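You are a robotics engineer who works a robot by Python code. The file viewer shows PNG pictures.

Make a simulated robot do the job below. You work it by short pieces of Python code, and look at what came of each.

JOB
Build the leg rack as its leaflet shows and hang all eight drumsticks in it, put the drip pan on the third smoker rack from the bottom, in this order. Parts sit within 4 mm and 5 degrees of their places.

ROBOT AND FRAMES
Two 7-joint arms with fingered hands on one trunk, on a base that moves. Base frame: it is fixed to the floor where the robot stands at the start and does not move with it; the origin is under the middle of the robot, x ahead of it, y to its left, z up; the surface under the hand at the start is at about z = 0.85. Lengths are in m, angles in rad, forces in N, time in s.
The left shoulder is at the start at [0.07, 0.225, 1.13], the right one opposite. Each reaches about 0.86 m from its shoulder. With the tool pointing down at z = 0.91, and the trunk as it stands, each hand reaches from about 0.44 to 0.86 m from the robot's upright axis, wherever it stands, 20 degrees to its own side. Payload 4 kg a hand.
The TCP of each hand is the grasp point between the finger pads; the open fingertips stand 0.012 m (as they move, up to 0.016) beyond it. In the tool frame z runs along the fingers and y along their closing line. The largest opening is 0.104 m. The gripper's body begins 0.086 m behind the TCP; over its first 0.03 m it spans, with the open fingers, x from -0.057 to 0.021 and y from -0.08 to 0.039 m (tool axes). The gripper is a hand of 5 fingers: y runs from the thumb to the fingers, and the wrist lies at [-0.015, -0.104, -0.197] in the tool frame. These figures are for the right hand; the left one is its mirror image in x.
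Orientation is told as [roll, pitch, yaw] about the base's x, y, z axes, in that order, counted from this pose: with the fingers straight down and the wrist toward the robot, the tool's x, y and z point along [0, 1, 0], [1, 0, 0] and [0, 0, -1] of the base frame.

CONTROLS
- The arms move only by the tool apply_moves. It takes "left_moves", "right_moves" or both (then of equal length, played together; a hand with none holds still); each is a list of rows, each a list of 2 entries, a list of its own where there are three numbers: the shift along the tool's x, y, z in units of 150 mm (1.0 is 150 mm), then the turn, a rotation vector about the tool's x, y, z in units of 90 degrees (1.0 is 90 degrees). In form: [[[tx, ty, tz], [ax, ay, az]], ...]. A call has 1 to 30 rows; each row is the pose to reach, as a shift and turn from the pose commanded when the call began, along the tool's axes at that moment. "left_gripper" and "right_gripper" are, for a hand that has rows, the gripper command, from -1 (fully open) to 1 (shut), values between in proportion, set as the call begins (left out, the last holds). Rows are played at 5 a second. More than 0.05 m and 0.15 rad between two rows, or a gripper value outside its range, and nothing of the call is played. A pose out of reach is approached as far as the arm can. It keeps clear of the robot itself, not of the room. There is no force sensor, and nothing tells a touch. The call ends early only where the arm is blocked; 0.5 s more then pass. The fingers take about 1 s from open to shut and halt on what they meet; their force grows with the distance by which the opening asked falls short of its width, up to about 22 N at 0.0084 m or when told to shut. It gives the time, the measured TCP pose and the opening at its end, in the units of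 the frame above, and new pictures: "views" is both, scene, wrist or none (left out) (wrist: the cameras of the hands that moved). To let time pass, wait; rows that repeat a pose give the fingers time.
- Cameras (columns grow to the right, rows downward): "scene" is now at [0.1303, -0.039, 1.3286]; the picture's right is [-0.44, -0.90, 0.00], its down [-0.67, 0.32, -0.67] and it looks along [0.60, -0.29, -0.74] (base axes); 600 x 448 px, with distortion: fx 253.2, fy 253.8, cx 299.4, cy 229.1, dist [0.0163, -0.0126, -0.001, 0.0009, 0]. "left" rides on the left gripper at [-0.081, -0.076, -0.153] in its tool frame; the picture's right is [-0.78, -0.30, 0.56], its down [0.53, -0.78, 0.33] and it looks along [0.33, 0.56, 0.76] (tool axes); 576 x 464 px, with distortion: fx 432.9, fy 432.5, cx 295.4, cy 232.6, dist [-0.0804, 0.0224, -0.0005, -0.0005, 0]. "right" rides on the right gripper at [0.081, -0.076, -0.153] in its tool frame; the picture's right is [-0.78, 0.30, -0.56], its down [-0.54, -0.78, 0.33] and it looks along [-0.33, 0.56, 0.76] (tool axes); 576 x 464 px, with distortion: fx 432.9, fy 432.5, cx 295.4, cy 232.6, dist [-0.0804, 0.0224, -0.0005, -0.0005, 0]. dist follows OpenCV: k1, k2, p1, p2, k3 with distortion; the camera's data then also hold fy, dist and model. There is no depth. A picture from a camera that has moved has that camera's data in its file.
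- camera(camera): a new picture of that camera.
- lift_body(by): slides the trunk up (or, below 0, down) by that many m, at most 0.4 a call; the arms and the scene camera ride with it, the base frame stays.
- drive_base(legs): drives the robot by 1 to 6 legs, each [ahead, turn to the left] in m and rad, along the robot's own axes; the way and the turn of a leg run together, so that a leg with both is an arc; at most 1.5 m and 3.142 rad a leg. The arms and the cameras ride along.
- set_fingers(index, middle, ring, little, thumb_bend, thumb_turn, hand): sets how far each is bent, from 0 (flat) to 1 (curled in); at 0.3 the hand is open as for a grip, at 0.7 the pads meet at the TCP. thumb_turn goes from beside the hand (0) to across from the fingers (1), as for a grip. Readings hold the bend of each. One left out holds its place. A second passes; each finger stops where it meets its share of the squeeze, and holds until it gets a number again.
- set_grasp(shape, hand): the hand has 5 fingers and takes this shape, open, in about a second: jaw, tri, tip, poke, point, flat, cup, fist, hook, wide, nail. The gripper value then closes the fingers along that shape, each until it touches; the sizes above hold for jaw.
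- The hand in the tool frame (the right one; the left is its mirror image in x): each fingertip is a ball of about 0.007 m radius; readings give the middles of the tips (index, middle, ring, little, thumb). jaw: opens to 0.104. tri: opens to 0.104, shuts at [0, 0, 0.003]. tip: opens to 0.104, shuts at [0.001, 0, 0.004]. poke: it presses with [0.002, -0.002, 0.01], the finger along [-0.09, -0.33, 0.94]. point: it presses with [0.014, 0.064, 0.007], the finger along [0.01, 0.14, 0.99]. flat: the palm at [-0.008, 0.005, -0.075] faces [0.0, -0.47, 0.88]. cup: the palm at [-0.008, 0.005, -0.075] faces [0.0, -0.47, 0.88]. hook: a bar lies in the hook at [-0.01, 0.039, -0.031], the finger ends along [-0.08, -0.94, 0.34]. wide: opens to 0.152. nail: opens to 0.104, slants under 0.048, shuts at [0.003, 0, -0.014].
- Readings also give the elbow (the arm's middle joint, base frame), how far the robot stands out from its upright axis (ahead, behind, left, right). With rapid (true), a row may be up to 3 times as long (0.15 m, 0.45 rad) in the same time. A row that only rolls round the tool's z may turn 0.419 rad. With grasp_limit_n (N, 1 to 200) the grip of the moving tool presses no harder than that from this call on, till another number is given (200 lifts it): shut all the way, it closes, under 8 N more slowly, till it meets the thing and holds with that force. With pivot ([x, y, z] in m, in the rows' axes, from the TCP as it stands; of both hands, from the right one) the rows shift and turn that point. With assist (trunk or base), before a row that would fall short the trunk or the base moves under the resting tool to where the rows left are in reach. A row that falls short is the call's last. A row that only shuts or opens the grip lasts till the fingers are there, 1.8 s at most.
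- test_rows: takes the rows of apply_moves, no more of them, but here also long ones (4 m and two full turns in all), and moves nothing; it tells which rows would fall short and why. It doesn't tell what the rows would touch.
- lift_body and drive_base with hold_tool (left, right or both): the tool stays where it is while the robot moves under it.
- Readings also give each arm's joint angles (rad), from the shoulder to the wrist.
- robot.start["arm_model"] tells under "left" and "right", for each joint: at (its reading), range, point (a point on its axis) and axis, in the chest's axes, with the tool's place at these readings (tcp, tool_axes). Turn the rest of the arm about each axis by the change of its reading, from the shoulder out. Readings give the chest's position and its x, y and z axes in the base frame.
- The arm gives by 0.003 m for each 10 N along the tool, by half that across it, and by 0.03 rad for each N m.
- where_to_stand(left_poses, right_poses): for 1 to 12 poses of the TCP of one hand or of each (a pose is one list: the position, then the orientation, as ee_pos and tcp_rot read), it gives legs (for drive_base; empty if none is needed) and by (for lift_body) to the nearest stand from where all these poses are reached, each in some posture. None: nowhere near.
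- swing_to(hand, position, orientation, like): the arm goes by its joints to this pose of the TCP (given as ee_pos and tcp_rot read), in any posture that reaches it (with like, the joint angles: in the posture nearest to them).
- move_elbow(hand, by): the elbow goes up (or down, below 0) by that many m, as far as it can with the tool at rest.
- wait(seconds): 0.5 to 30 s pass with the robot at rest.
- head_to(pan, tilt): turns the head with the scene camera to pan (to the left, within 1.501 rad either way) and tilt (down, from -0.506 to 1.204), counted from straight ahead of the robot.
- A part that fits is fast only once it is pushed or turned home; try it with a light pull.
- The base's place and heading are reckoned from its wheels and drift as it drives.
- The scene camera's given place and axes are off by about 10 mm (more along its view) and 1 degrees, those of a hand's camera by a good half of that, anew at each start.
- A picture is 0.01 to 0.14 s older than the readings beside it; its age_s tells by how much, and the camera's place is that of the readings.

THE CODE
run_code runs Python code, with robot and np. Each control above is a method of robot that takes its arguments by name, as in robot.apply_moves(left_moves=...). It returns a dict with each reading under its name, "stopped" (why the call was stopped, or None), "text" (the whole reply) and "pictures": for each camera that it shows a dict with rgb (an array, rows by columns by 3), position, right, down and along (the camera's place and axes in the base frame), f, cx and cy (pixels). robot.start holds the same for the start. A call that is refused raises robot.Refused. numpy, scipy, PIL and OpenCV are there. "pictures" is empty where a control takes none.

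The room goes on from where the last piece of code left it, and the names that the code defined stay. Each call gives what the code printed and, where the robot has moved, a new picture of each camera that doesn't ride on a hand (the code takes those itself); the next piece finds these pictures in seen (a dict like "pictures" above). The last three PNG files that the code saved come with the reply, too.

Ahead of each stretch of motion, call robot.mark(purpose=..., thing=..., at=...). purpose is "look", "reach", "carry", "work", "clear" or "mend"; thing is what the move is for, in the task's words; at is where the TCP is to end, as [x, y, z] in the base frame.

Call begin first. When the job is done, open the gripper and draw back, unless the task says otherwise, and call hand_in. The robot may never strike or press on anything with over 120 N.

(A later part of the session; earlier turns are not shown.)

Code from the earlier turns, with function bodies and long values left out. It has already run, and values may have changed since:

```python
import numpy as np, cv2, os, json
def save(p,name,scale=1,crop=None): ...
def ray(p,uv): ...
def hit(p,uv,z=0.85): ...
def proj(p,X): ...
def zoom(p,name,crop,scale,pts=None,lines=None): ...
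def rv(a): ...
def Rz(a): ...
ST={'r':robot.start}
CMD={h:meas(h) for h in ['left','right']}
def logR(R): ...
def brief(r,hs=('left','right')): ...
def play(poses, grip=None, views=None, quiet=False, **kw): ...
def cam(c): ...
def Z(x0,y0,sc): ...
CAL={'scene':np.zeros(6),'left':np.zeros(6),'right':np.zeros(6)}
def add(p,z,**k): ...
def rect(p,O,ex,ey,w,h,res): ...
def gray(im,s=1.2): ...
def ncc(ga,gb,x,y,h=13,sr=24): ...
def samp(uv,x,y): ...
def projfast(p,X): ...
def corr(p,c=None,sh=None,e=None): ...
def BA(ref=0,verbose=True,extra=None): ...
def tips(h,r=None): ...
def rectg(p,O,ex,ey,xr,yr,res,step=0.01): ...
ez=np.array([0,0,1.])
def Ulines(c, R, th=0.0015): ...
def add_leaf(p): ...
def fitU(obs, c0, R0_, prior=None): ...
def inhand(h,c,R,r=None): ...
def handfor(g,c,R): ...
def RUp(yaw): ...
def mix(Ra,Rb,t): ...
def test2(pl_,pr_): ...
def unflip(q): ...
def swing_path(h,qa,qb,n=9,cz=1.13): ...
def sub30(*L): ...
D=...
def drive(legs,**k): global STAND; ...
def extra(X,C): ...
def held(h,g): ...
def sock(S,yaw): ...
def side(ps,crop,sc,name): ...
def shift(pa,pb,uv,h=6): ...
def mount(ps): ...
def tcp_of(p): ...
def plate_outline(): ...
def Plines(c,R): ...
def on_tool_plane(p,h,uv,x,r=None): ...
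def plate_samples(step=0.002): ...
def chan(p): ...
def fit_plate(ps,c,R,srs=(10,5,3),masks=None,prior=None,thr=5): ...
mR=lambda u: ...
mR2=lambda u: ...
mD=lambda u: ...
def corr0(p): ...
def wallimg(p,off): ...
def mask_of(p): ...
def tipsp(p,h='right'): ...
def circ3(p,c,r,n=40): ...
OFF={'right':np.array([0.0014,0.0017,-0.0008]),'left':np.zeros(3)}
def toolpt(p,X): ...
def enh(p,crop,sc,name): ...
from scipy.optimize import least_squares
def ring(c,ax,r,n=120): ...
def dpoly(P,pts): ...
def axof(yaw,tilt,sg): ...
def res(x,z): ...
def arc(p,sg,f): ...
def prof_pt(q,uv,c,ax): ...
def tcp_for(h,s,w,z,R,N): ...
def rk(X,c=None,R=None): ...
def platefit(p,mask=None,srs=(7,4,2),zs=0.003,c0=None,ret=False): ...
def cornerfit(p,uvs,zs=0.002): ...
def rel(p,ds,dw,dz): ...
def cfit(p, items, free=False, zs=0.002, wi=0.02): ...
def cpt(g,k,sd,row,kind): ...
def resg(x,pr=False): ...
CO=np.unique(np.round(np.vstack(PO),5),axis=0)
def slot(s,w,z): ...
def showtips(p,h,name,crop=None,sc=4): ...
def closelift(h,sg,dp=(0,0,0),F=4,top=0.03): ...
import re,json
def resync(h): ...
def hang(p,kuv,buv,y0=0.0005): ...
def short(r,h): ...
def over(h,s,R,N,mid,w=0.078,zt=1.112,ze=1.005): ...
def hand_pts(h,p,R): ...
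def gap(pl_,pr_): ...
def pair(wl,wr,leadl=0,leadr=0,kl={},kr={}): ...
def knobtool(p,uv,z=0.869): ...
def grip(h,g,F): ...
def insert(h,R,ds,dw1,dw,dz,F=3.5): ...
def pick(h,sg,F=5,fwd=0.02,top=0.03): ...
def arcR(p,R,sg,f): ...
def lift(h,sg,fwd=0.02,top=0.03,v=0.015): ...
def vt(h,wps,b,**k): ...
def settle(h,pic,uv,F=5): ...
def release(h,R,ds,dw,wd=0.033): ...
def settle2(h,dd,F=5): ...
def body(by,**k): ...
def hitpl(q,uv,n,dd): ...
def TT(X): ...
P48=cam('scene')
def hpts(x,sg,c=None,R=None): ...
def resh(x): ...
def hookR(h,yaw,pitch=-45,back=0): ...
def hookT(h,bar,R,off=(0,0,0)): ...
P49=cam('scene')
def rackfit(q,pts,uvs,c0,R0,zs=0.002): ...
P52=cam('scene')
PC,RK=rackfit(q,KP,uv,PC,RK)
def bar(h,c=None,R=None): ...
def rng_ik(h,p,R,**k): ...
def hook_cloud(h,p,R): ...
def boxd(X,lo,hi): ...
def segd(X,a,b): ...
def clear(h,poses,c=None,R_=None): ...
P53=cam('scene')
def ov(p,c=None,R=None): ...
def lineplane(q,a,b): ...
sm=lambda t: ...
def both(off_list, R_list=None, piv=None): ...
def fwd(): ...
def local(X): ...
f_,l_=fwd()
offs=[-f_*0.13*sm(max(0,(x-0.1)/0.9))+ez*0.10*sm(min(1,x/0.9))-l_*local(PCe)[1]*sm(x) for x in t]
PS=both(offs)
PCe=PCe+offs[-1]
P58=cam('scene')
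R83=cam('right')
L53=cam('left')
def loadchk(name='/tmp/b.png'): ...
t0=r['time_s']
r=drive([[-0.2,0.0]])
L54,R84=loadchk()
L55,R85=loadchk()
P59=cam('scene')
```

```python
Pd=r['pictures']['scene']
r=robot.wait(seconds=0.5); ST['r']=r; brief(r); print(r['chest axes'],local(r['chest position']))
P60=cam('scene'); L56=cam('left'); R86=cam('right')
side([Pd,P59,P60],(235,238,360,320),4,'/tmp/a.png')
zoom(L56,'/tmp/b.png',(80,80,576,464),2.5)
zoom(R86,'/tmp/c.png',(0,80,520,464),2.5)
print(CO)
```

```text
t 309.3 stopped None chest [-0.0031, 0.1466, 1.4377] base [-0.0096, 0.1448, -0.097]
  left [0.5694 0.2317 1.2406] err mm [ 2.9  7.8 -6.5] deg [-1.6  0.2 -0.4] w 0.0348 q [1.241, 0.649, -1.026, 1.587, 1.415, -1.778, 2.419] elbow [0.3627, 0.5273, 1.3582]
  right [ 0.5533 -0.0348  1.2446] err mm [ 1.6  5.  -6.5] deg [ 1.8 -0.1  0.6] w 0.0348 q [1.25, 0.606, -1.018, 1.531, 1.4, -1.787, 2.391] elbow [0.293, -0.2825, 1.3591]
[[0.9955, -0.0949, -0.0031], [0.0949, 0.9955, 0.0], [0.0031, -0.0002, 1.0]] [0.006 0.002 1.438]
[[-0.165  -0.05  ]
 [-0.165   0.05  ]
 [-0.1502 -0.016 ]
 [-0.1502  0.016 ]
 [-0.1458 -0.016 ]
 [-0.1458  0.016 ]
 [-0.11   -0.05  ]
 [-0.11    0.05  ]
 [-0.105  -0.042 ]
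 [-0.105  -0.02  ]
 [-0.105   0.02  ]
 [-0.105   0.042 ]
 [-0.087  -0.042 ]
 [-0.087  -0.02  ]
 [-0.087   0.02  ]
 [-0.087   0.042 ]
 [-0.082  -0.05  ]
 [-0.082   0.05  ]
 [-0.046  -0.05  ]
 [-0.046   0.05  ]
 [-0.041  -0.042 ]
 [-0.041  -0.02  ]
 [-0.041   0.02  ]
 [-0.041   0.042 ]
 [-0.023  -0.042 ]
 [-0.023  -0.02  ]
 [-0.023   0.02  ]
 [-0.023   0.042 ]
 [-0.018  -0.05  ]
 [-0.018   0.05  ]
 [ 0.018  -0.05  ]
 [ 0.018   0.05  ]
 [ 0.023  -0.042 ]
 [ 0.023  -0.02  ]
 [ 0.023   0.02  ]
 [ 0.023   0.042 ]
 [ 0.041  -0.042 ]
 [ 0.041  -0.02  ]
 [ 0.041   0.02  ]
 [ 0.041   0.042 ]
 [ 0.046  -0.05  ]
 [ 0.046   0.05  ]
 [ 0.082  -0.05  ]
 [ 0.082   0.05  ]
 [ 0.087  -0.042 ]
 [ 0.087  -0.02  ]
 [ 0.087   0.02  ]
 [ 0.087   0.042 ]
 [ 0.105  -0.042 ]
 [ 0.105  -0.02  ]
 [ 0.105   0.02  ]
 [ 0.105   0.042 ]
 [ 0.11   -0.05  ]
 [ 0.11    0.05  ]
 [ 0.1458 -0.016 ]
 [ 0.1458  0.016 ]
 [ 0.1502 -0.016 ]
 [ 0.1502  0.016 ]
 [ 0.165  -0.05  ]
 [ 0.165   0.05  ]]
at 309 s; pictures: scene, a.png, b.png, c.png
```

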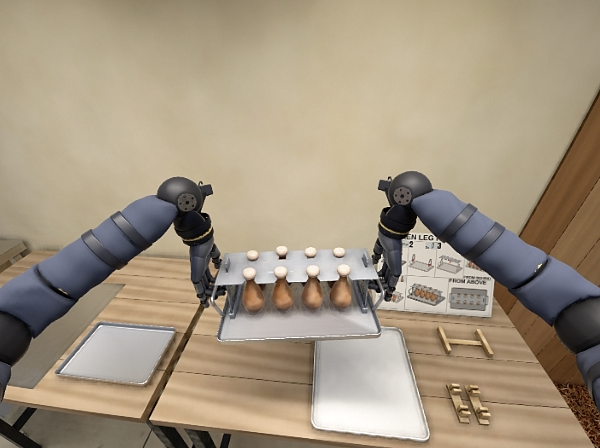

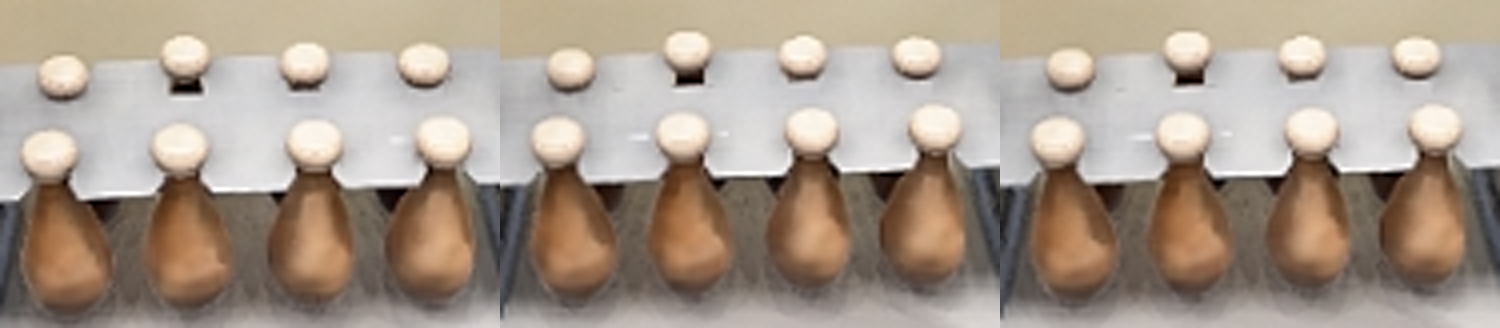

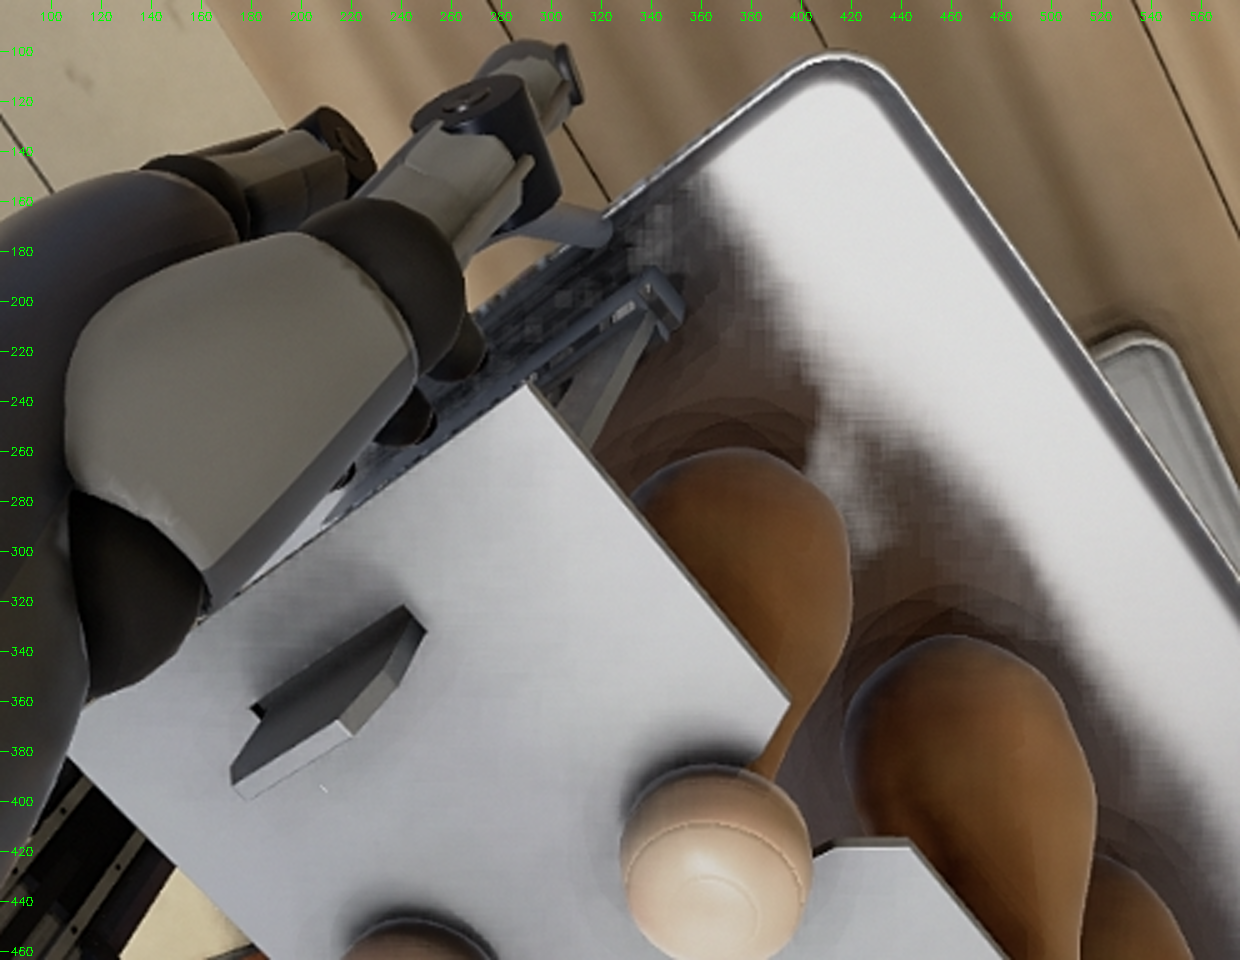

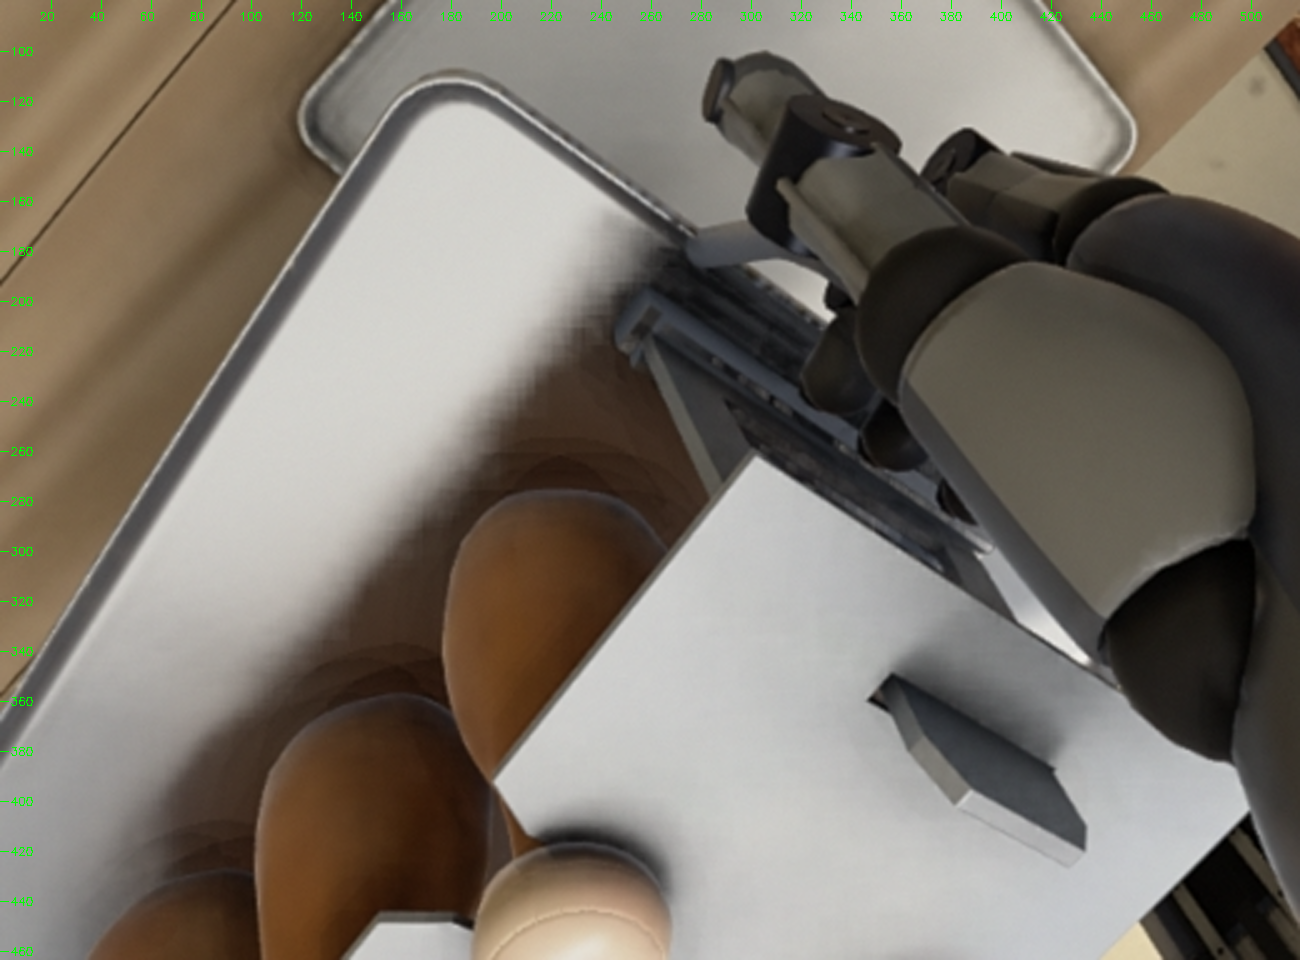

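```python
rs={}
def scan(name,v,depth=0):
    if isinstance(v,dict):
        if 'time_s' in v and 'chest position' in v: rs.setdefault(v['time_s'],(name,v))
        elif 'r' in v and isinstance(v['r'],dict) and 'time_s' in v['r']: rs.setdefault(v['r']['time_s'],(name,v['r']))
for k,v in list(globals().items()): scan(k,v)
prev=None
for t in sorted(rs):
    n,v=rs[t]; b=v['robot x, y, heading']; c=Rz(-b[2])@(np.array(v['chest position'])-[b[0],b[1],0])
    moved=prev is None or np.abs(np.array(b)-prev[1]).max()>0.004
    if moved or t>235: print(t,n,b,np.round(c,4),np.round(v['chest axes'][2],4),v['head pan, tilt'],'prev t',prev and prev[0],'MOVED' if moved else '')
    prev=(t,np.array(b))
import inspect
print([m for m in dir(robot) if not m.startswith('_')])
print(robot.drive_base.__doc__)
```

```text
7.3 R2 [0.0041, 0.0006, -0.002] [-0.0032  0.0001  1.1307] [ 0.0003 -0.0001  1.    ] [-0.201, 1.049] prev t None MOVED
38.5 R14 [0.1736, -0.0026, -0.003] [-0.0012  0.0025  1.2809] [-0.0003  0.0001  1.    ] [-0.201, 1.049] prev t 36.4 MOVED
166.8 P36 [0.0636, 0.0004, -0.008] [ 0.0023 -0.0009  1.2863] [ 0.0013 -0.0002  1.    ] [-0.201, 1.049] prev t 165.0 MOVED
229.9 R75 [0.1343, -0.0017, -0.01] [-0.0016  0.0008  1.3332] [-0.0002  0.      1.    ] [-0.201, 1.049] prev t 226.9 MOVED
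235.1 P43 [0.1343, -0.0017, -0.01] [-0.0006  0.0008  1.333 ] [0.0001 0.     1.    ] [-0.201, 1.049] prev t 231.4 
237.1 P44 [0.1343, -0.0017, -0.01] [-0.0005  0.0009  1.333 ] [0.0001 0.     1.    ] [1.351, 0.55] prev t 235.1 
240.0 P45 [0.1343, -0.0017, -0.01] [-0.0005  0.0008  1.333 ] [0.0001 0.     1.    ] [-1.491, 0.449] prev t 237.1 
248.6 qa [0.0048, -0.0011, 1.75] [0.0013 0.0034 1.3337] [0.     0.0001 1.    ] [1.299, 0.351] prev t 240.0 MOVED
250.4 P47 [0.0048, -0.0011, 1.75] [0.0013 0.0034 1.3337] [0.     0.0001 1.    ] [0.099, 0.497] prev t 248.6 
260.4 P48 [-0.1058, 1.4675, 1.66] [-0.0016  0.0017  1.3323] [0.     0.0002 1.    ] [1.491, 0.351] prev t 250.4 MOVED
267.0 P49 [-0.0002, 0.145, 1.658] [-0.0012  0.0004  1.3332] [ 0.0001 -0.0007  1.    ] [1.491, 0.351] prev t 260.4 MOVED
273.7 P50 [-0.0003, 0.1451, -0.059] [ 0.0009 -0.0001  1.335 ] [0.0001 0.     1.    ] [-0.002, 0.901] prev t 267.0 MOVED
279.1 q [0.1864, 0.129, -0.096] [0.0005 0.0006 1.3331] [0.0001 0.     1.    ] [-0.002, 0.901] prev t 273.7 MOVED
283.2 L48 [0.1864, 0.129, -0.096] [0.0001 0.0002 1.249 ] [-0.0003  0.      1.    ] [-0.002, 0.901] prev t 279.1 
287.1 P53 [0.1864, 0.129, -0.096] [ 0.0007 -0.0011  1.2493] [ 0.0002 -0.0001  1.    ] [-0.002, 0.901] prev t 283.2 
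288.6 qL [0.1864, 0.129, -0.096] [0.0032 0.0003 1.247 ] [0.0015 0.     1.    ] [-0.002, 0.901] prev t 287.1 
291.4 P55 [0.1864, 0.129, -0.096] [ 0.0035 -0.0002  1.2467] [ 0.0018 -0.0004  1.    ] [-0.002, 0.901] prev t 288.6 
294.2 qS [0.1864, 0.129, -0.096] [ 0.0026 -0.0009  1.2468] [ 0.0017 -0.0005  1.    ] [-0.002, 0.901] prev t 291.4 
297.0 P57 [0.1864, 0.129, -0.096] [ 0.0047 -0.      1.2488] [ 0.0035 -0.0002  1.    ] [-0.002, 0.901] prev t 294.2 
300.4 P58 [0.1864, 0.129, -0.096] [0.0039 0.0012 1.2473] [ 0.0028 -0.0003  1.    ] [-0.002, 0.901] prev t 297.0 
306.7 L54 [-0.0093, 0.1447, -0.099] [0.0217 0.0022 1.4375] [ 0.0142 -0.0015  0.9999] [-0.002, 0.602] prev t 300.4 MOVED
309.3 r [-0.0096, 0.1448, -0.097] [0.0063 0.0024 1.4377] [ 0.0031 -0.0002  1.    ] [-0.002, 0.602] prev t 306.7 
['Refused', 'start']
None
at 309 s; pictures: none, as the robot has not moved
```

```python
zoom(P60,'/tmp/a.png',(205,238,390,348),7)
zoom(P58,'/tmp/b.png',(205,148,390,258),7)
zoom(P53,'/tmp/c.png',(250,160,395,245),9)
```

```text
at 309 s; pictures: a.png, b.png, c.png
```

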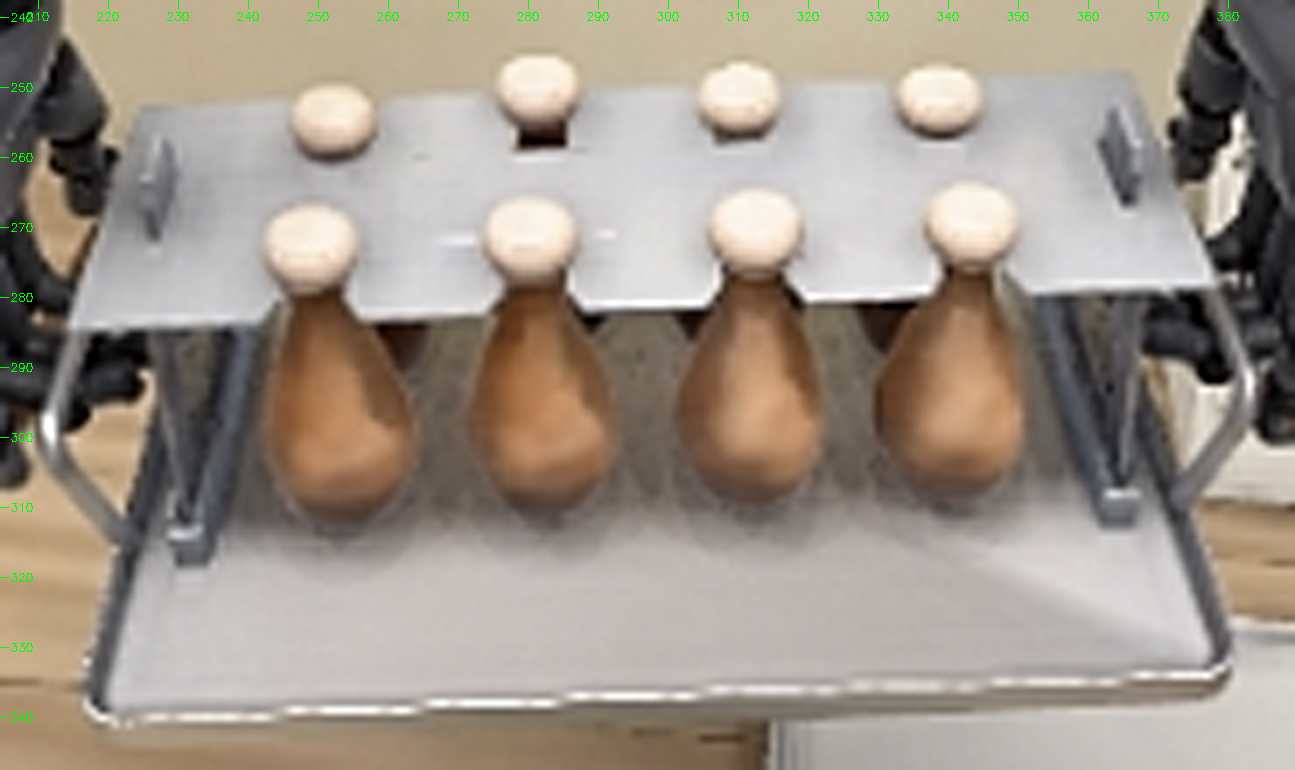

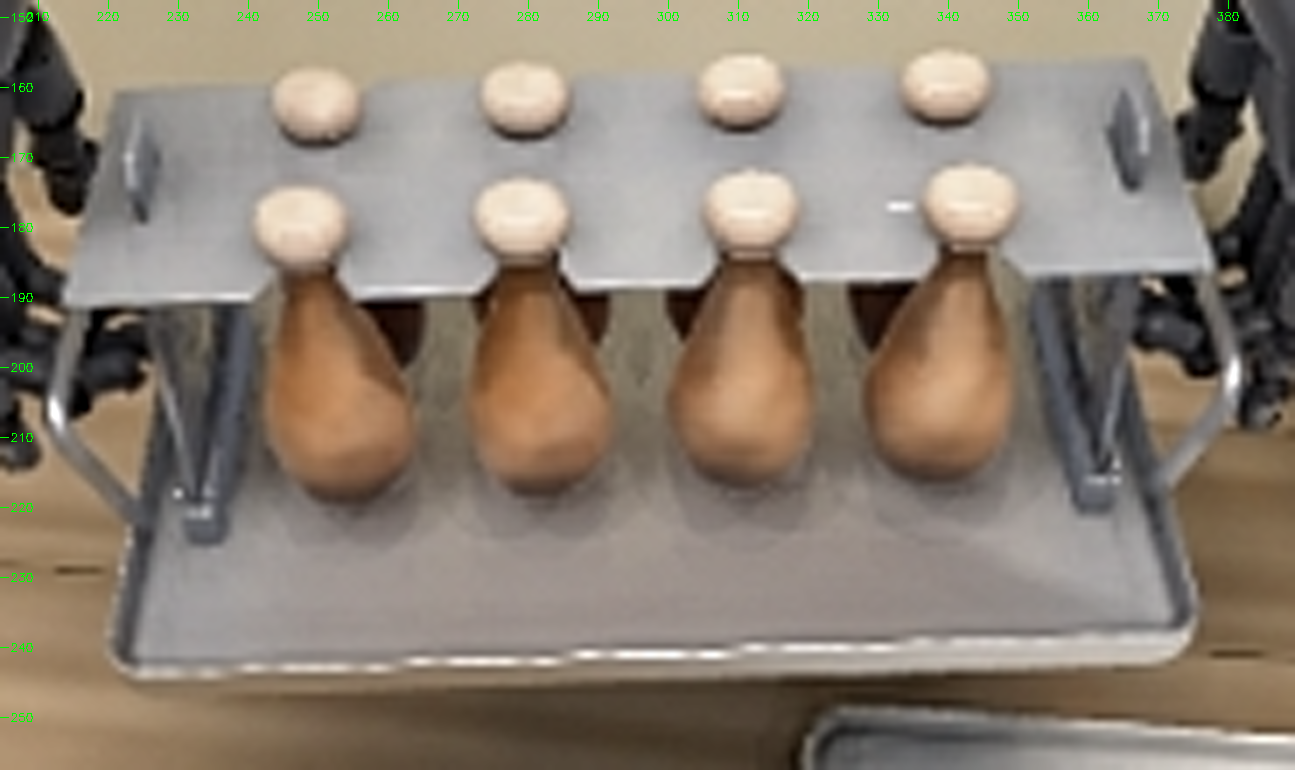

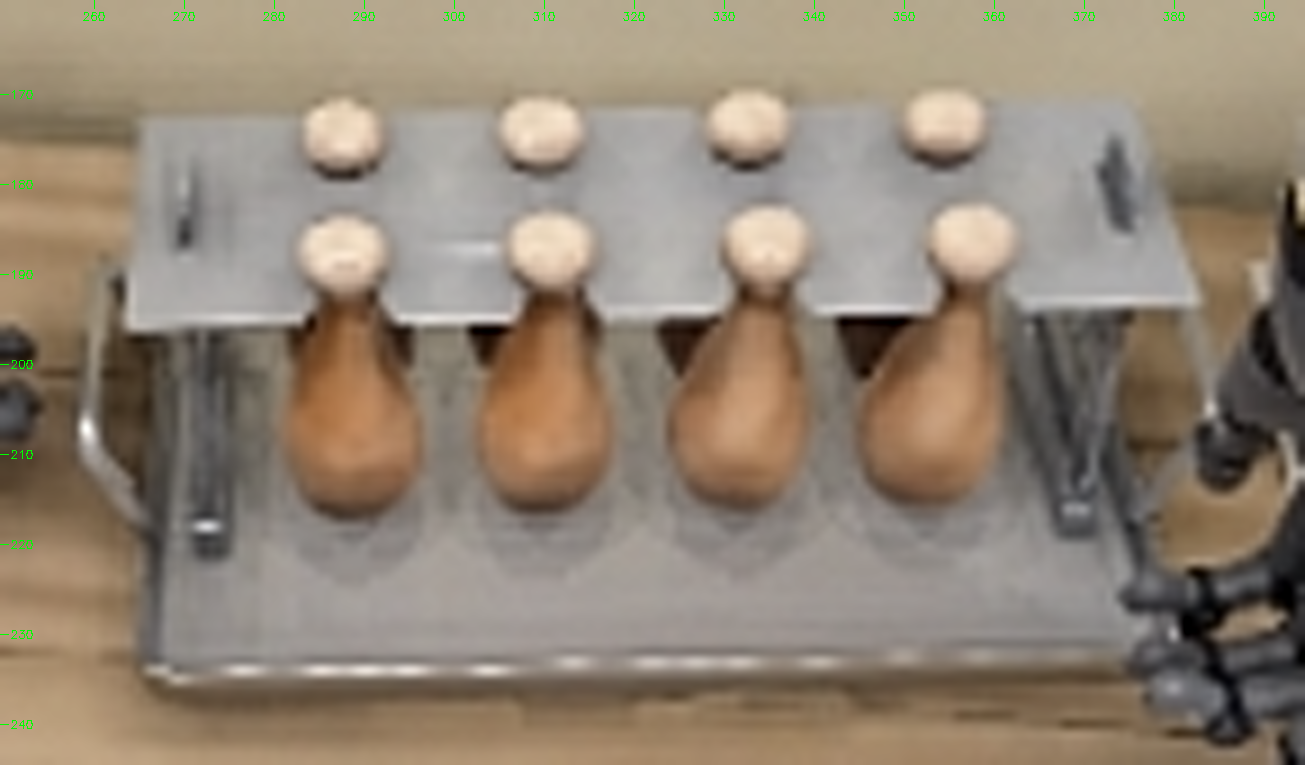

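```python
q53=corr0(P53); z=Z(250,160,9)
print('plate corners',[rk(hit(q53,z(*u),PC[2])) for u in ((141,120),(1130,101),(127,328),(1199,301))])
print('rim',[rk(hit(q53,z(*u),0.868)) for u in ((300,670),(980,657))])
print('chan foot',[rk(hit(q53,z(*u),0.853)) for u in ((210,558),(1077,535))])
rimw=np.mean([rk(hit(q53,z(*u),0.868))[1] for u in ((300,670),(980,657))])/1000
chw=np.mean([rk(hit(q53,z(*u),0.853))[1] for u in ((210,558),(1077,535))])/1000
def fit6(p,z,corners,rim,chan,c0,R0):
    q=corr0(p)
    pts=np.array([[-0.165,0.05,0],[0.165,0.05,0],[-0.165,-0.05,0],[0.165,-0.05,0],[-0.148,chw,0.853-0.9647],[0.148,chw,0.853-0.9647]])
    uv=np.array([z(*u) for u in corners+chan]); ru=np.array([z(*u) for u in rim])
    def res(x):
        R=R0@rv(x[3:]); c=c0+x[:3]
        e=(proj(q,c+pts@R.T)-uv).ravel()
        l=proj(q,c+np.array([[s,rimw,0.868-0.9647] for s in np.linspace(-0.17,0.17,12)])@R.T)
        return np.r_[e,2*(np.interp(ru[:,0],l[:,0],l[:,1])-ru[:,1])]
    s=least_squares(res,np.zeros(6),x_scale=0.003); R=R0@rv(s.x[3:]); c=c0+s.x[:3]
    print('c',c,local(c),'rot (about s: + is far side up; about w; yaw) deg',np.round(np.degrees(s.x[3:]),2),'rms',np.round(np.sqrt(np.mean(s.fun**2)),2))
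    return q,c,R
fit6(P53,z,[(141,120),(1130,101),(127,328),(1199,301)],[(300,670),(980,657)],[(210,558),(1077,535)],PC,RK)
q58,c58,R58=fit6(P58,Z(205,148,7),[(117,93),(1143,60),(63,303),(1217,268)],[(200,669),(1100,640)],[(203,543),(1095,513)],PCe,RK)
q60,c60,R60=fit6(P60,Z(205,238,7),[(143,107),(1130,72),(68,328),(1215,286)],[(200,714),(1100,679)],[(190,565),(1119,526)],PCe+[-0.2,0.02,0.19],RK)
def knobs(q,c,R,z,uvs,hz=0.007):
    out=[]
    for u in uvs:
        d_=ray(q,z(*u)); o=np.array(q['position']); X=o+d_*((c+R[:,2]*hz-o)@R[:,2])/(d_@R[:,2]); out.append(np.round(R.T@(X-c)*1000,1)[:2])
    print(np.array(out).T)
knobs(q58,c58,R58,Z(205,148,7),[(316,105),(524,98),(741,90),(946,87),(301,226),(522,218),(751,210),(969,205)])
knobs(q60,c60,R60,Z(205,238,7),[(333,121),(538,89),(739,98),(940,100),(311,247),(530,237),(756,229),(971,225)])
```

```text
plate corners [array([-165.1,   47.4,    0. ]), array([163.4,  47. ,   0. ]), array([-163.1,  -52.3,    0. ]), array([164.1, -50. ,  -0. ])]
rim [array([-114.8, -109.4,  -96.7]), array([ 104. , -110. ,  -96.7])]
chan foot [array([-147.7,  -47.8, -111.7]), array([ 151. ,  -45.6, -111.7])]
c [ 0.8658 -0.0049  0.962 ] [ 0.886 -0.064  0.962] rot (about s: + is far side up; about w; yaw) deg [-0.44 -0.3  -0.13] rms 0.34
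c [0.7442 0.0808 1.1008] [0.756 0.009 1.101] rot (about s: + is far side up; about w; yaw) deg [-0.17 -0.44  0.54] rms 0.41
c [0.549  0.1021 1.2862] [0.56  0.012 1.286] rot (about s: + is far side up; about w; yaw) deg [-0.17 -0.99  0.45] rms 0.43
[[-98.8 -34.3  33.3  97.  -97.9 -33.8  32.8  96.2]
 [ 29.4  29.8  30.5  28.7 -28.2 -27.7 -27.3 -28.2]]
[[-98.3 -32.7  32.9  97.4 -97.2 -32.7  34.1  97.3]
 [ 29.8  42.4  33.8  29.  -28.5 -27.8 -28.  -29.7]]
at 309 s; pictures: none, as the robot has not moved
```

```python
def loc_r(X,v):
    b=v['robot x, y, heading']; return np.round(Rz(-b[2])@(np.array(X)-[b[0],b[1],0]),4)
for n in ['P46','P47','P48','P49','P50','P51','P52','P58','P59','P60']:
    p=globals()[n]; v=p['r']; b=v['robot x, y, heading']
    print(n,v['time_s'],p.get('age_s'),loc_r(p['position'],v),np.round(Rz(-b[2])@np.array(p['along']),4),v['head pan, tilt'],[k for k in p if k not in ('rgb','position','right','down','along','f','cx','cy','fy','dist','model','name','stand','r','_R','age_s')])
print('Pd',loc_r(Pd['position'],L54['r']),Pd['along'],Pd.get('age_s'))
for n in ['L54','L55','L56','R84','R85','R86']:
    p=globals()[n]; print(n,p.get('age_s'),np.round(p['position'],4))
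print(P49['r']['text'])
print(P48['r']['text'])
```

```text
P46 248.6 0.049 [0.0802 0.1064 1.5806] [ 0.2508  0.9051 -0.3435] [1.299, 0.351] []
P47 250.4 0.02 [0.1552 0.0136 1.565 ] [ 0.8742  0.0886 -0.4774] [0.099, 0.497] []
P48 260.4 0.046 [0.0572 0.1095 1.5805] [ 0.0784  0.9356 -0.3441] [1.491, 0.351] []
P49 267.0 0.048 [0.0581 0.1073 1.5805] [ 0.0798  0.9356 -0.344 ] [1.491, 0.351] []
P50 273.7 0.02 [ 0.1346 -0.0003  1.5263] [ 0.6208 -0.0017 -0.784 ] [-0.002, 0.901] []
P51 279.1 0.026 [0.1361 0.     1.5263] [ 0.6207 -0.0009 -0.784 ] [-0.002, 0.901] []
P52 279.1 0.026 [0.1361 0.     1.5263] [ 0.6207 -0.0009 -0.784 ] [-0.002, 0.901] []
P58 300.4 0.032 [ 0.1396 -0.      1.4407] [ 0.6186 -0.0009 -0.7857] [-0.002, 0.901] []
P59 306.7 0.051 [0.1593 0.0039 1.6574] [ 0.822   0.0024 -0.5695] [-0.002, 0.602] []
P60 309.3 0.046 [0.1579 0.0035 1.6576] [ 0.8226  0.0007 -0.5686] [-0.002, 0.602] []
Pd [0.1755 0.0037 1.6572] [ 0.8127 -0.0785 -0.5774] 0.04
L54 0.038 [0.6425 0.2794 1.4112]
L55 0.023 [0.6564 0.2807 1.4011]
L56 0.024 [0.6545 0.2815 1.4026]
R84 0.045 [ 0.6135 -0.096   1.4141]
R85 0.046 [ 0.6313 -0.0995  1.4035]
R86 0.047 [ 0.6301 -0.1004  1.4028]
time_s: 267.0
left_ee_pos: [-0.29, 0.636, 1.0819]
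left_tcp_rot: [0.003, 0.003, 1.66]
left_gripper_width: 0.0331
left_shape: tri
left_bend: [0.57, 0.57, 0.95, 0.96, 0.57, 1.0]
left_fingertips: [[-0.0094, 0.0241, 0.0048], [0.0088, 0.0245, 0.0039], [0.0251, -0.0072, -0.0548], [0.0367, -0.0091, -0.063], [-0.0004, -0.025, 0.0026]]
left_joint angles: [1.187, 1.108, -1.304, 2.128, 0.827, -1.26, 1.084]
left_elbow: [-0.5268, 0.3248, 1.278]
right_ee_pos: [0.1755, 0.6073, 1.0597]
right_tcp_rot: [-0.001, 0.002, 1.75]
right_gripper_width: 0.0305
right_shape: tri
right_bend: [0.58, 0.58, 0.95, 0.96, 0.59, 1.0]
right_fingertips: [[0.0093, 0.0223, 0.004], [-0.0095, 0.0231, 0.0037], [-0.0247, -0.0079, -0.0563], [-0.0362, -0.0091, -0.0614], [-0.0001, -0.0233, 0.0033]]
right_joint angles: [0.766, 1.077, -0.963, 2.342, 0.677, -1.384, 1.04]
right_elbow: [0.4906, 0.3814, 1.2187]
trunk travel left (down, up): [-0.828, 0.112]
robot x, y, heading: [-0.0002, 0.145, 1.658]
stands out: [0.574, 0.27, 0.583, 0.58]
chest position: [-0.0005, 0.1438, 1.3332]
chest axes: [[-0.083, 0.9965, 0.0007], [-0.9965, -0.083, 0.0], [0.0001, -0.0007, 1.0]]
head pan, tilt: [1.491, 0.351]
time_s: 260.4
left_ee_pos: [-0.4001, 1.9564, 1.0817]
left_tcp_rot: [0.002, 0.003, 1.665]
left_gripper_width: 0.0331
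left_shape: tri
left_bend: [0.57, 0.57, 0.95, 0.96, 0.57, 1.0]
left_fingertips: [[-0.0094, 0.0241, 0.0048], [0.0088, 0.0245, 0.0039], [0.0251, -0.0072, -0.0548], [0.0367, -0.0091, -0.063], [-0.0004, -0.025, 0.0026]]
left_joint angles: [1.187, 1.108, -1.304, 2.126, 0.827, -1.26, 1.082]
left_elbow: [-0.6404, 1.6473, 1.2776]
right_ee_pos: [0.0657, 1.9308, 1.0586]
right_tcp_rot: [-0.001, 0.003, 1.754]
right_gripper_width: 0.0305
right_shape: tri
right_bend: [0.58, 0.58, 0.95, 0.96, 0.59, 1.0]
right_fingertips: [[0.0093, 0.0223, 0.004], [-0.0095, 0.0231, 0.0037], [-0.0247, -0.0079, -0.0563], [-0.0362, -0.0091, -0.0614], [-0.0001, -0.0233, 0.0033]]
right_joint angles: [0.766, 1.077, -0.963, 2.342, 0.677, -1.384, 1.04]
right_elbow: [0.3806, 1.7049, 1.2162]
trunk travel left (down, up): [-0.828, 0.112]
robot x, y, heading: [-0.1058, 1.4675, 1.66]
stands out: [0.575, 0.27, 0.583, 0.58]
chest position: [-0.1074, 1.4658, 1.3323]
chest axes: [[-0.0864, 0.9963, -0.0002], [-0.9963, -0.0864, 0.0], [0.0, 0.0002, 1.0]]
head pan, tilt: [1.491, 0.351]
at 309 s; pictures: none, as the robot has not moved
```

```python
zoom(P60,'/tmp/a.png',(40,270,460,448),3)
q=corr0(P60); q2=corr0(P52)
z=Z(0,0,2)
print('P52 tray',[local(hit(q2,z(*u),0.866)) for u in ((637,533),(843,543),(625,772),(900,802))])
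print('P52 sheet pan',[local(hit(q2,z(*u),0.875)) for u in ((112,530),(306,545),(22,650),(241,678))])
print('P52 table1 left edge',[local(hit(q2,z(*u),0.851)) for u in ((408,410),(345,550),(252,753))],'table2 right',[local(hit(q2,z(*u),0.851)) for u in ((398,412),(232,751))])
print('P52 front',[local(hit(q2,z(*u),0.851)) for u in ((252,753),(900,828))])
```

```text
P52 tray [array([ 0.716, -0.053,  0.866]), array([ 0.695, -0.356,  0.866]), array([ 0.409, -0.021,  0.866]), array([ 0.377, -0.317,  0.866])]
P52 sheet pan [array([0.728, 0.735, 0.875]), array([0.699, 0.434, 0.875]), array([0.549, 0.749, 0.875]), array([0.513, 0.448, 0.875])]
P52 table1 left edge [array([0.998, 0.36 , 0.851]), array([0.703, 0.387, 0.851]), array([0.435, 0.415, 0.851])] table2 right [array([0.993, 0.377, 0.851]), array([0.437, 0.44 , 0.851])]
P52 front [array([0.435, 0.415, 0.851]), array([ 0.355, -0.315,  0.851])]
at 309 s; pictures: a.png
```

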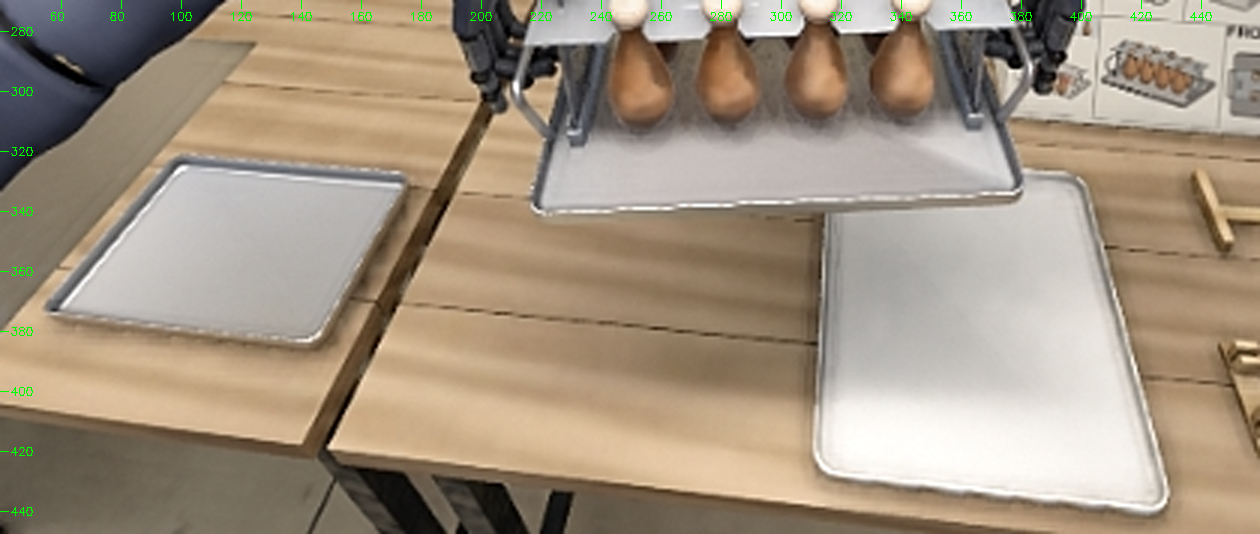

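```python
def tips_at(h,v):
    tr=robot.test_rows(**{h+'_moves':[[[float(x)/0.15 for x in v],[0,0,0]]]})['text']
    m=re.search(r'\(base frame\): (\[\[.*\]\])',tr)
    return (np.array(json.loads(m.group(1))) if m else None),tr
T0,tr=tips_at('left',[0,0,0]); print(tr)
T1,tr=tips_at('left',[1,0,0]); print(tr)
T1,tr=tips_at('left',[0,0,1]); print(tr)
```

```text
every row is in reach
left fingertips at the last pose, as now bent (base frame): [[0.577, 0.268, 1.23], [0.558, 0.265, 1.226], [0.54, 0.268, 1.23], [0.521, 0.302, 1.216], [0.621, 0.29, 1.241]]
left hand would fall short: row 1 (row 1: joint 4, 7 at its end (1 is at the shoulder); short by 0.756 m and 0.0 rad; another posture of the arm reaches the last pose; with assist the robot looks for a place from which the rows are in reach)
left fingertips at the last pose, as now bent (base frame): [[-0.418, 0.361, 1.228], [-0.438, 0.357, 1.225], [-0.455, 0.36, 1.229], [-0.474, 0.394, 1.215], [-0.375, 0.382, 1.239]]
left hand would fall short: row 1 (row 1: the arm would meet the robot's body; short by 0.585 m and 0.0 rad; no clear posture reaches the last pose from here; with assist the robot looks for a place from which the rows are in reach)
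left fingertips at the last pose, as now bent (base frame): [[0.512, -0.444, 0.53], [0.493, -0.447, 0.527], [0.475, -0.444, 0.531], [0.456, -0.41, 0.517], [0.556, -0.422, 0.542]]
at 309 s; pictures: scene
```

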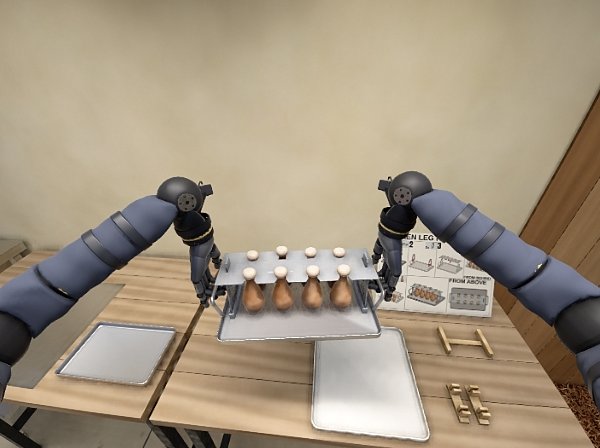

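```python
def resync6(h):
    T0,_=tips_at(h,[0,0,0]); A=np.array([(tips_at(h,2*np.eye(3)[i])[0]-T0).mean(0)/2 for i in range(3)]).T
    U,_,Vt=np.linalg.svd(A); R=U@Vt
    p=(T0-np.array(ST['r'][h+'_fingertips'])@R.T).mean(0)-OFF[h]
    print(h,'resync dp',np.round((p-CMD[h][0])*1000,1),'dR',np.round(np.degrees(logR(R@CMD[h][1].T)),2)); CMD[h]=(p,R)
for h in ('left','right'): resync6(h)
brief(ST['r']); print(OFF)
print(np.linalg.norm(CMD['left'][0]-CMD['right'][0]), np.linalg.norm(PS['left'][-1][0]-PS['right'][-1][0]))
f_,l_=fwd(); b=ST['r']['robot x, y, heading']; B0=np.array([b[0],b[1],0])
tgt=B0+f_*0.56+l_*0.168+ez*0.9647
D=tgt-c60; print(D, local(c60))
n=24; t=np.arange(1,n+1)/n
mj=lambda x:(lambda u:10*u**3-15*u**4+6*u**5)(np.clip(x,0,1))
offs=[np.r_[D[:2]*sm(min(1,x/0.8)),(D[2]+0.02)*sm(x)] for x in t]
PS=both(offs); test2(PS['left'],PS['right'])
print(np.round(np.abs(np.diff(np.array([np.zeros(3)]*2+offs+[offs[-1]]),2,axis=0)).max(0)/0.04,2))
```

```text
Traceback (most recent call last):
  File "code234", line 6, in <module>
    for h in ('left','right'): resync6(h)
                               ~~~~~~~^^^
  File "code234", line 2, in resync6
    T0,_=tips_at(h,[0,0,0]); A=np.array([(tips_at(h,2*np.eye(3)[i])[0]-T0).mean(0)/2 for i in range(3)]).T
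                                          ~~~~~~~^^^^^^^^^^^^^^^^^^
  File "code233", line 2, in tips_at
    tr=robot.test_rows(**{h+'_moves':[[[float(x)/0.15 for x in v],[0,0,0]]]})['text']
       ~~~~~~~~~~~~~~~^^^^^^^^^^^^^^^^^^^^^^^^^^^^^^^^^^^^^^^^^^^^^^^^^^^^^^^
Refused: 13.333333333333334 is not a number from -10 to 10
at 309 s; pictures: scene
```

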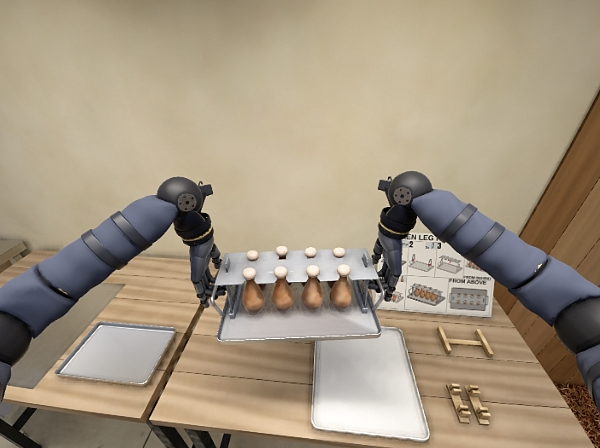

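```python
def resync6(h):
    T0,_=tips_at(h,[0,0,0]); A=np.array([(tips_at(h,1.4*np.eye(3)[i])[0]-T0).mean(0)/1.4 for i in range(3)]).T
    U,_,Vt=np.linalg.svd(A); R=U@Vt
    p=(T0-np.array(ST['r'][h+'_fingertips'])@R.T).mean(0)-OFF[h]
    print(h,'resync dp',np.round((p-CMD[h][0])*1000,1),'dR',np.round(np.degrees(logR(R@CMD[h][1].T)),2)); CMD[h]=(p,R)
for h in ('left','right'): resync6(h)
brief(ST['r']); print(OFF)
print(np.linalg.norm(CMD['left'][0]-CMD['right'][0]), np.linalg.norm(PS['left'][-1][0]-PS['right'][-1][0]))
f_,l_=fwd(); b=ST['r']['robot x, y, heading']; B0=np.array([b[0],b[1],0])
tgt=B0+f_*0.56+l_*0.168+ez*0.9647
D=tgt-c60; print(D, local(c60))
n=24; t=np.arange(1,n+1)/n
offs=[np.r_[D[:2]*sm(min(1,x/0.8)),(D[2]+0.02)*sm(x)] for x in t]
PS2=both(offs); test2(PS2['left'],PS2['right'])
print(np.round(np.abs(np.diff(np.array([np.zeros(3)]*2+offs+[offs[-1]]),2,axis=0)).max(0)/0.04,2))
```

```text
left resync dp [-0.5  4.1 -3.1] dR [-0.64 -0.02 -0.11]
right resync dp [-0.3  1.9 -2.5] dR [ 0.79 -0.15  0.4 ]
t 309.3 stopped None chest [-0.0031, 0.1466, 1.4377] base [-0.0096, 0.1448, -0.097]
  left [0.5694 0.2317 1.2406] err mm [ 3.3  3.7 -3.4] deg [-1.   0.2 -0.3] w 0.0348 q [1.241, 0.649, -1.026, 1.587, 1.415, -1.778, 2.419] elbow [0.3627, 0.5273, 1.3582]
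  right [ 0.5533 -0.0348  1.2446] err mm [ 2.   3.2 -3.9] deg [1.  0.1 0.2] w 0.0348 q [1.25, 0.606, -1.018, 1.531, 1.4, -1.787, 2.391] elbow [0.293, -0.2825, 1.3591]
{'right': array([ 0.0005,  0.003 , -0.002 ]), 'left': array([-0.0005,  0.003 ,  0.0017])}
0.26638018363894855 0.2641886953679118
[ 0.015   0.1557 -0.3215] [0.56  0.012 1.286]
24 ['every row is in reach']
[0.01 0.06 0.07]
at 309 s; pictures: scene
```

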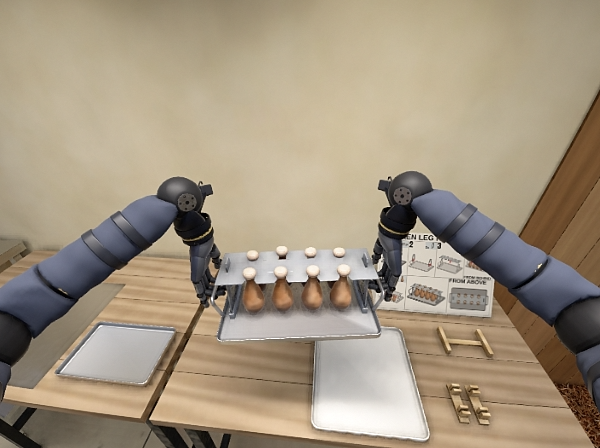

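```python
n=24; t=np.arange(1,n+1)/n
Zt=0.322-0.011; v_end=0.003*n
zz=list(-(Zt*sm(t)+v_end*(t**3-t**2)))+[-Zt-0.003*k for k in range(1,7)]
offs=[np.r_[D[:2]*sm(min(1,(i+1)/n/0.8)),z_] for i,z_ in enumerate(zz)]
PS2=both(offs)
PS2['right']=[(p-ez*0.0035*sm(min(1,(i+1)/n)),R) for i,(p,R) in enumerate(PS2['right'])]
print(np.round(np.diff(zz)*1000,1))
robot.mark(purpose='mend',thing='drumstick that walked in its notch (rest the drip pan on the table)',at=[float(x) for x in PS2['right'][-1][0]])
r=play(PS2)
for h in ('left','right'): print(r[h+'_bend'],r[h+'_fingertips'][:3])
P61=cam('scene'); L57=cam('left'); R87=cam('right')
save(P61,'/tmp/a.png',4,(90,290,390,448))
side([L57,R87],(0,0,576,464),1.1,'/tmp/b.png')
```

```text
[ -4.2  -6.7  -9.  -11.  -12.8 -14.4 -15.7 -16.8 -17.6 -18.2 -18.6 -18.7 -18.6 -18.2 -17.7 -16.8 -15.8 -14.4 -12.9 -11.1  -9.1  -6.8  -4.3  -3.
  -3.   -3.   -3.   -3.   -3. ]
t 315.8 stopped None chest [-0.0064, 0.1476, 1.4361] base [-0.0095, 0.1448, -0.097]
  left [0.5819 0.3862 0.9163] err mm [0.8 2.6 1.3] deg [-0.4 -0.  -0.1] w 0.035 q [0.78, 0.665, -1.089, 0.969, 1.26, -1.157, 1.751] elbow [0.2972, 0.5332, 1.2537]
  right [0.5666 0.1215 0.9161] err mm [0.2 3.8 0.1] deg [ 0.4 -0.   0.3] w 0.0364 q [0.888, 0.058, -1.264, 0.787, 1.038, -1.157, 2.236] elbow [0.3013, -0.1081, 1.2339]
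[0.57, 0.53, 0.57, 0.15, 0.77, 0.14] [[-0.0078, 0.0353, -0.0158], [0.0111, 0.0367, -0.0101], [0.0286, 0.032, -0.0155]]
[0.58, 0.52, 0.57, 0.15, 0.33, 0.14] [[0.0081, 0.0338, -0.016], [-0.0108, 0.0369, -0.0119], [-0.028, 0.032, -0.0162]]
at 316 s; pictures: scene, a.png, b.png
```

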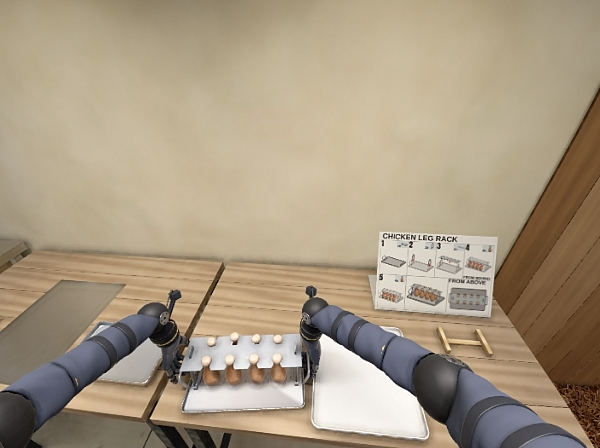

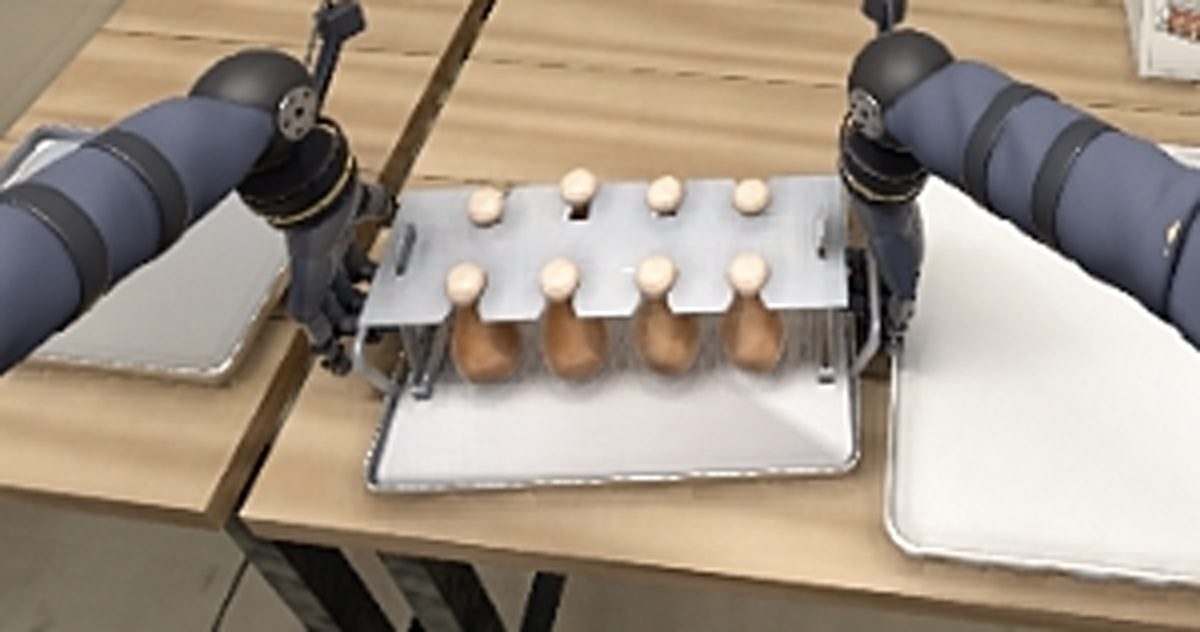

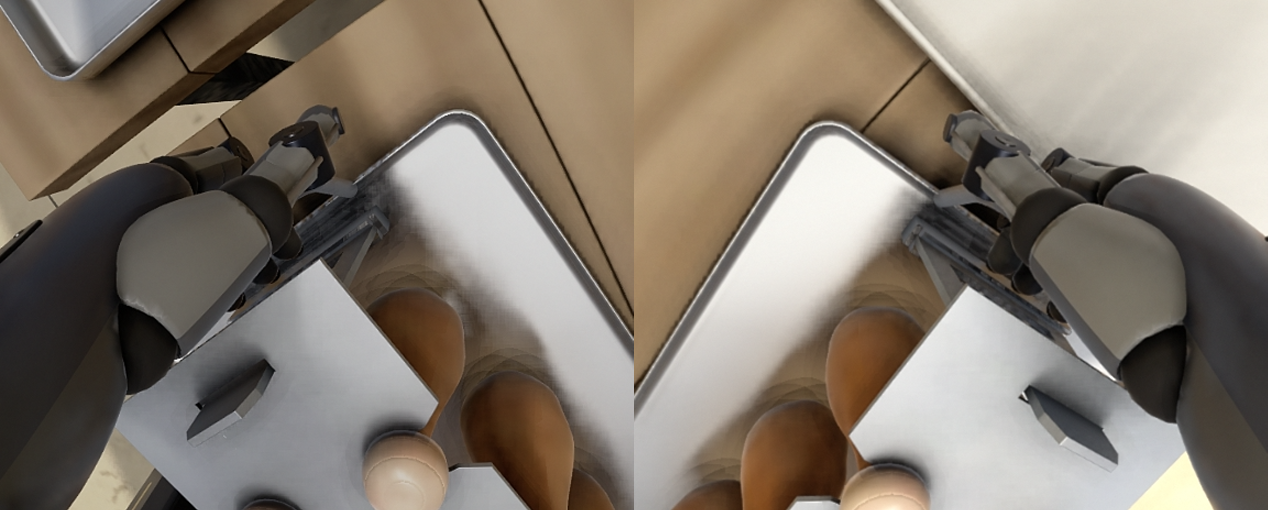

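```python
zoom(L57,'/tmp/a.png',(100,200,500,464),3)
zoom(R87,'/tmp/b.png',(120,220,520,464),3)
print(CAL)
```

```text
{'scene': array([-0.0012,  0.0099, -0.0098,  0.0174,  0.0032,  0.0131]), 'left': array([ 0.0028,  0.0001, -0.004 , -0.0055, -0.0073,  0.0024]), 'right': array([-0.0037, -0.001 ,  0.0023,  0.0028, -0.0017, -0.0043])}
at 316 s; pictures: a.png, b.png
```

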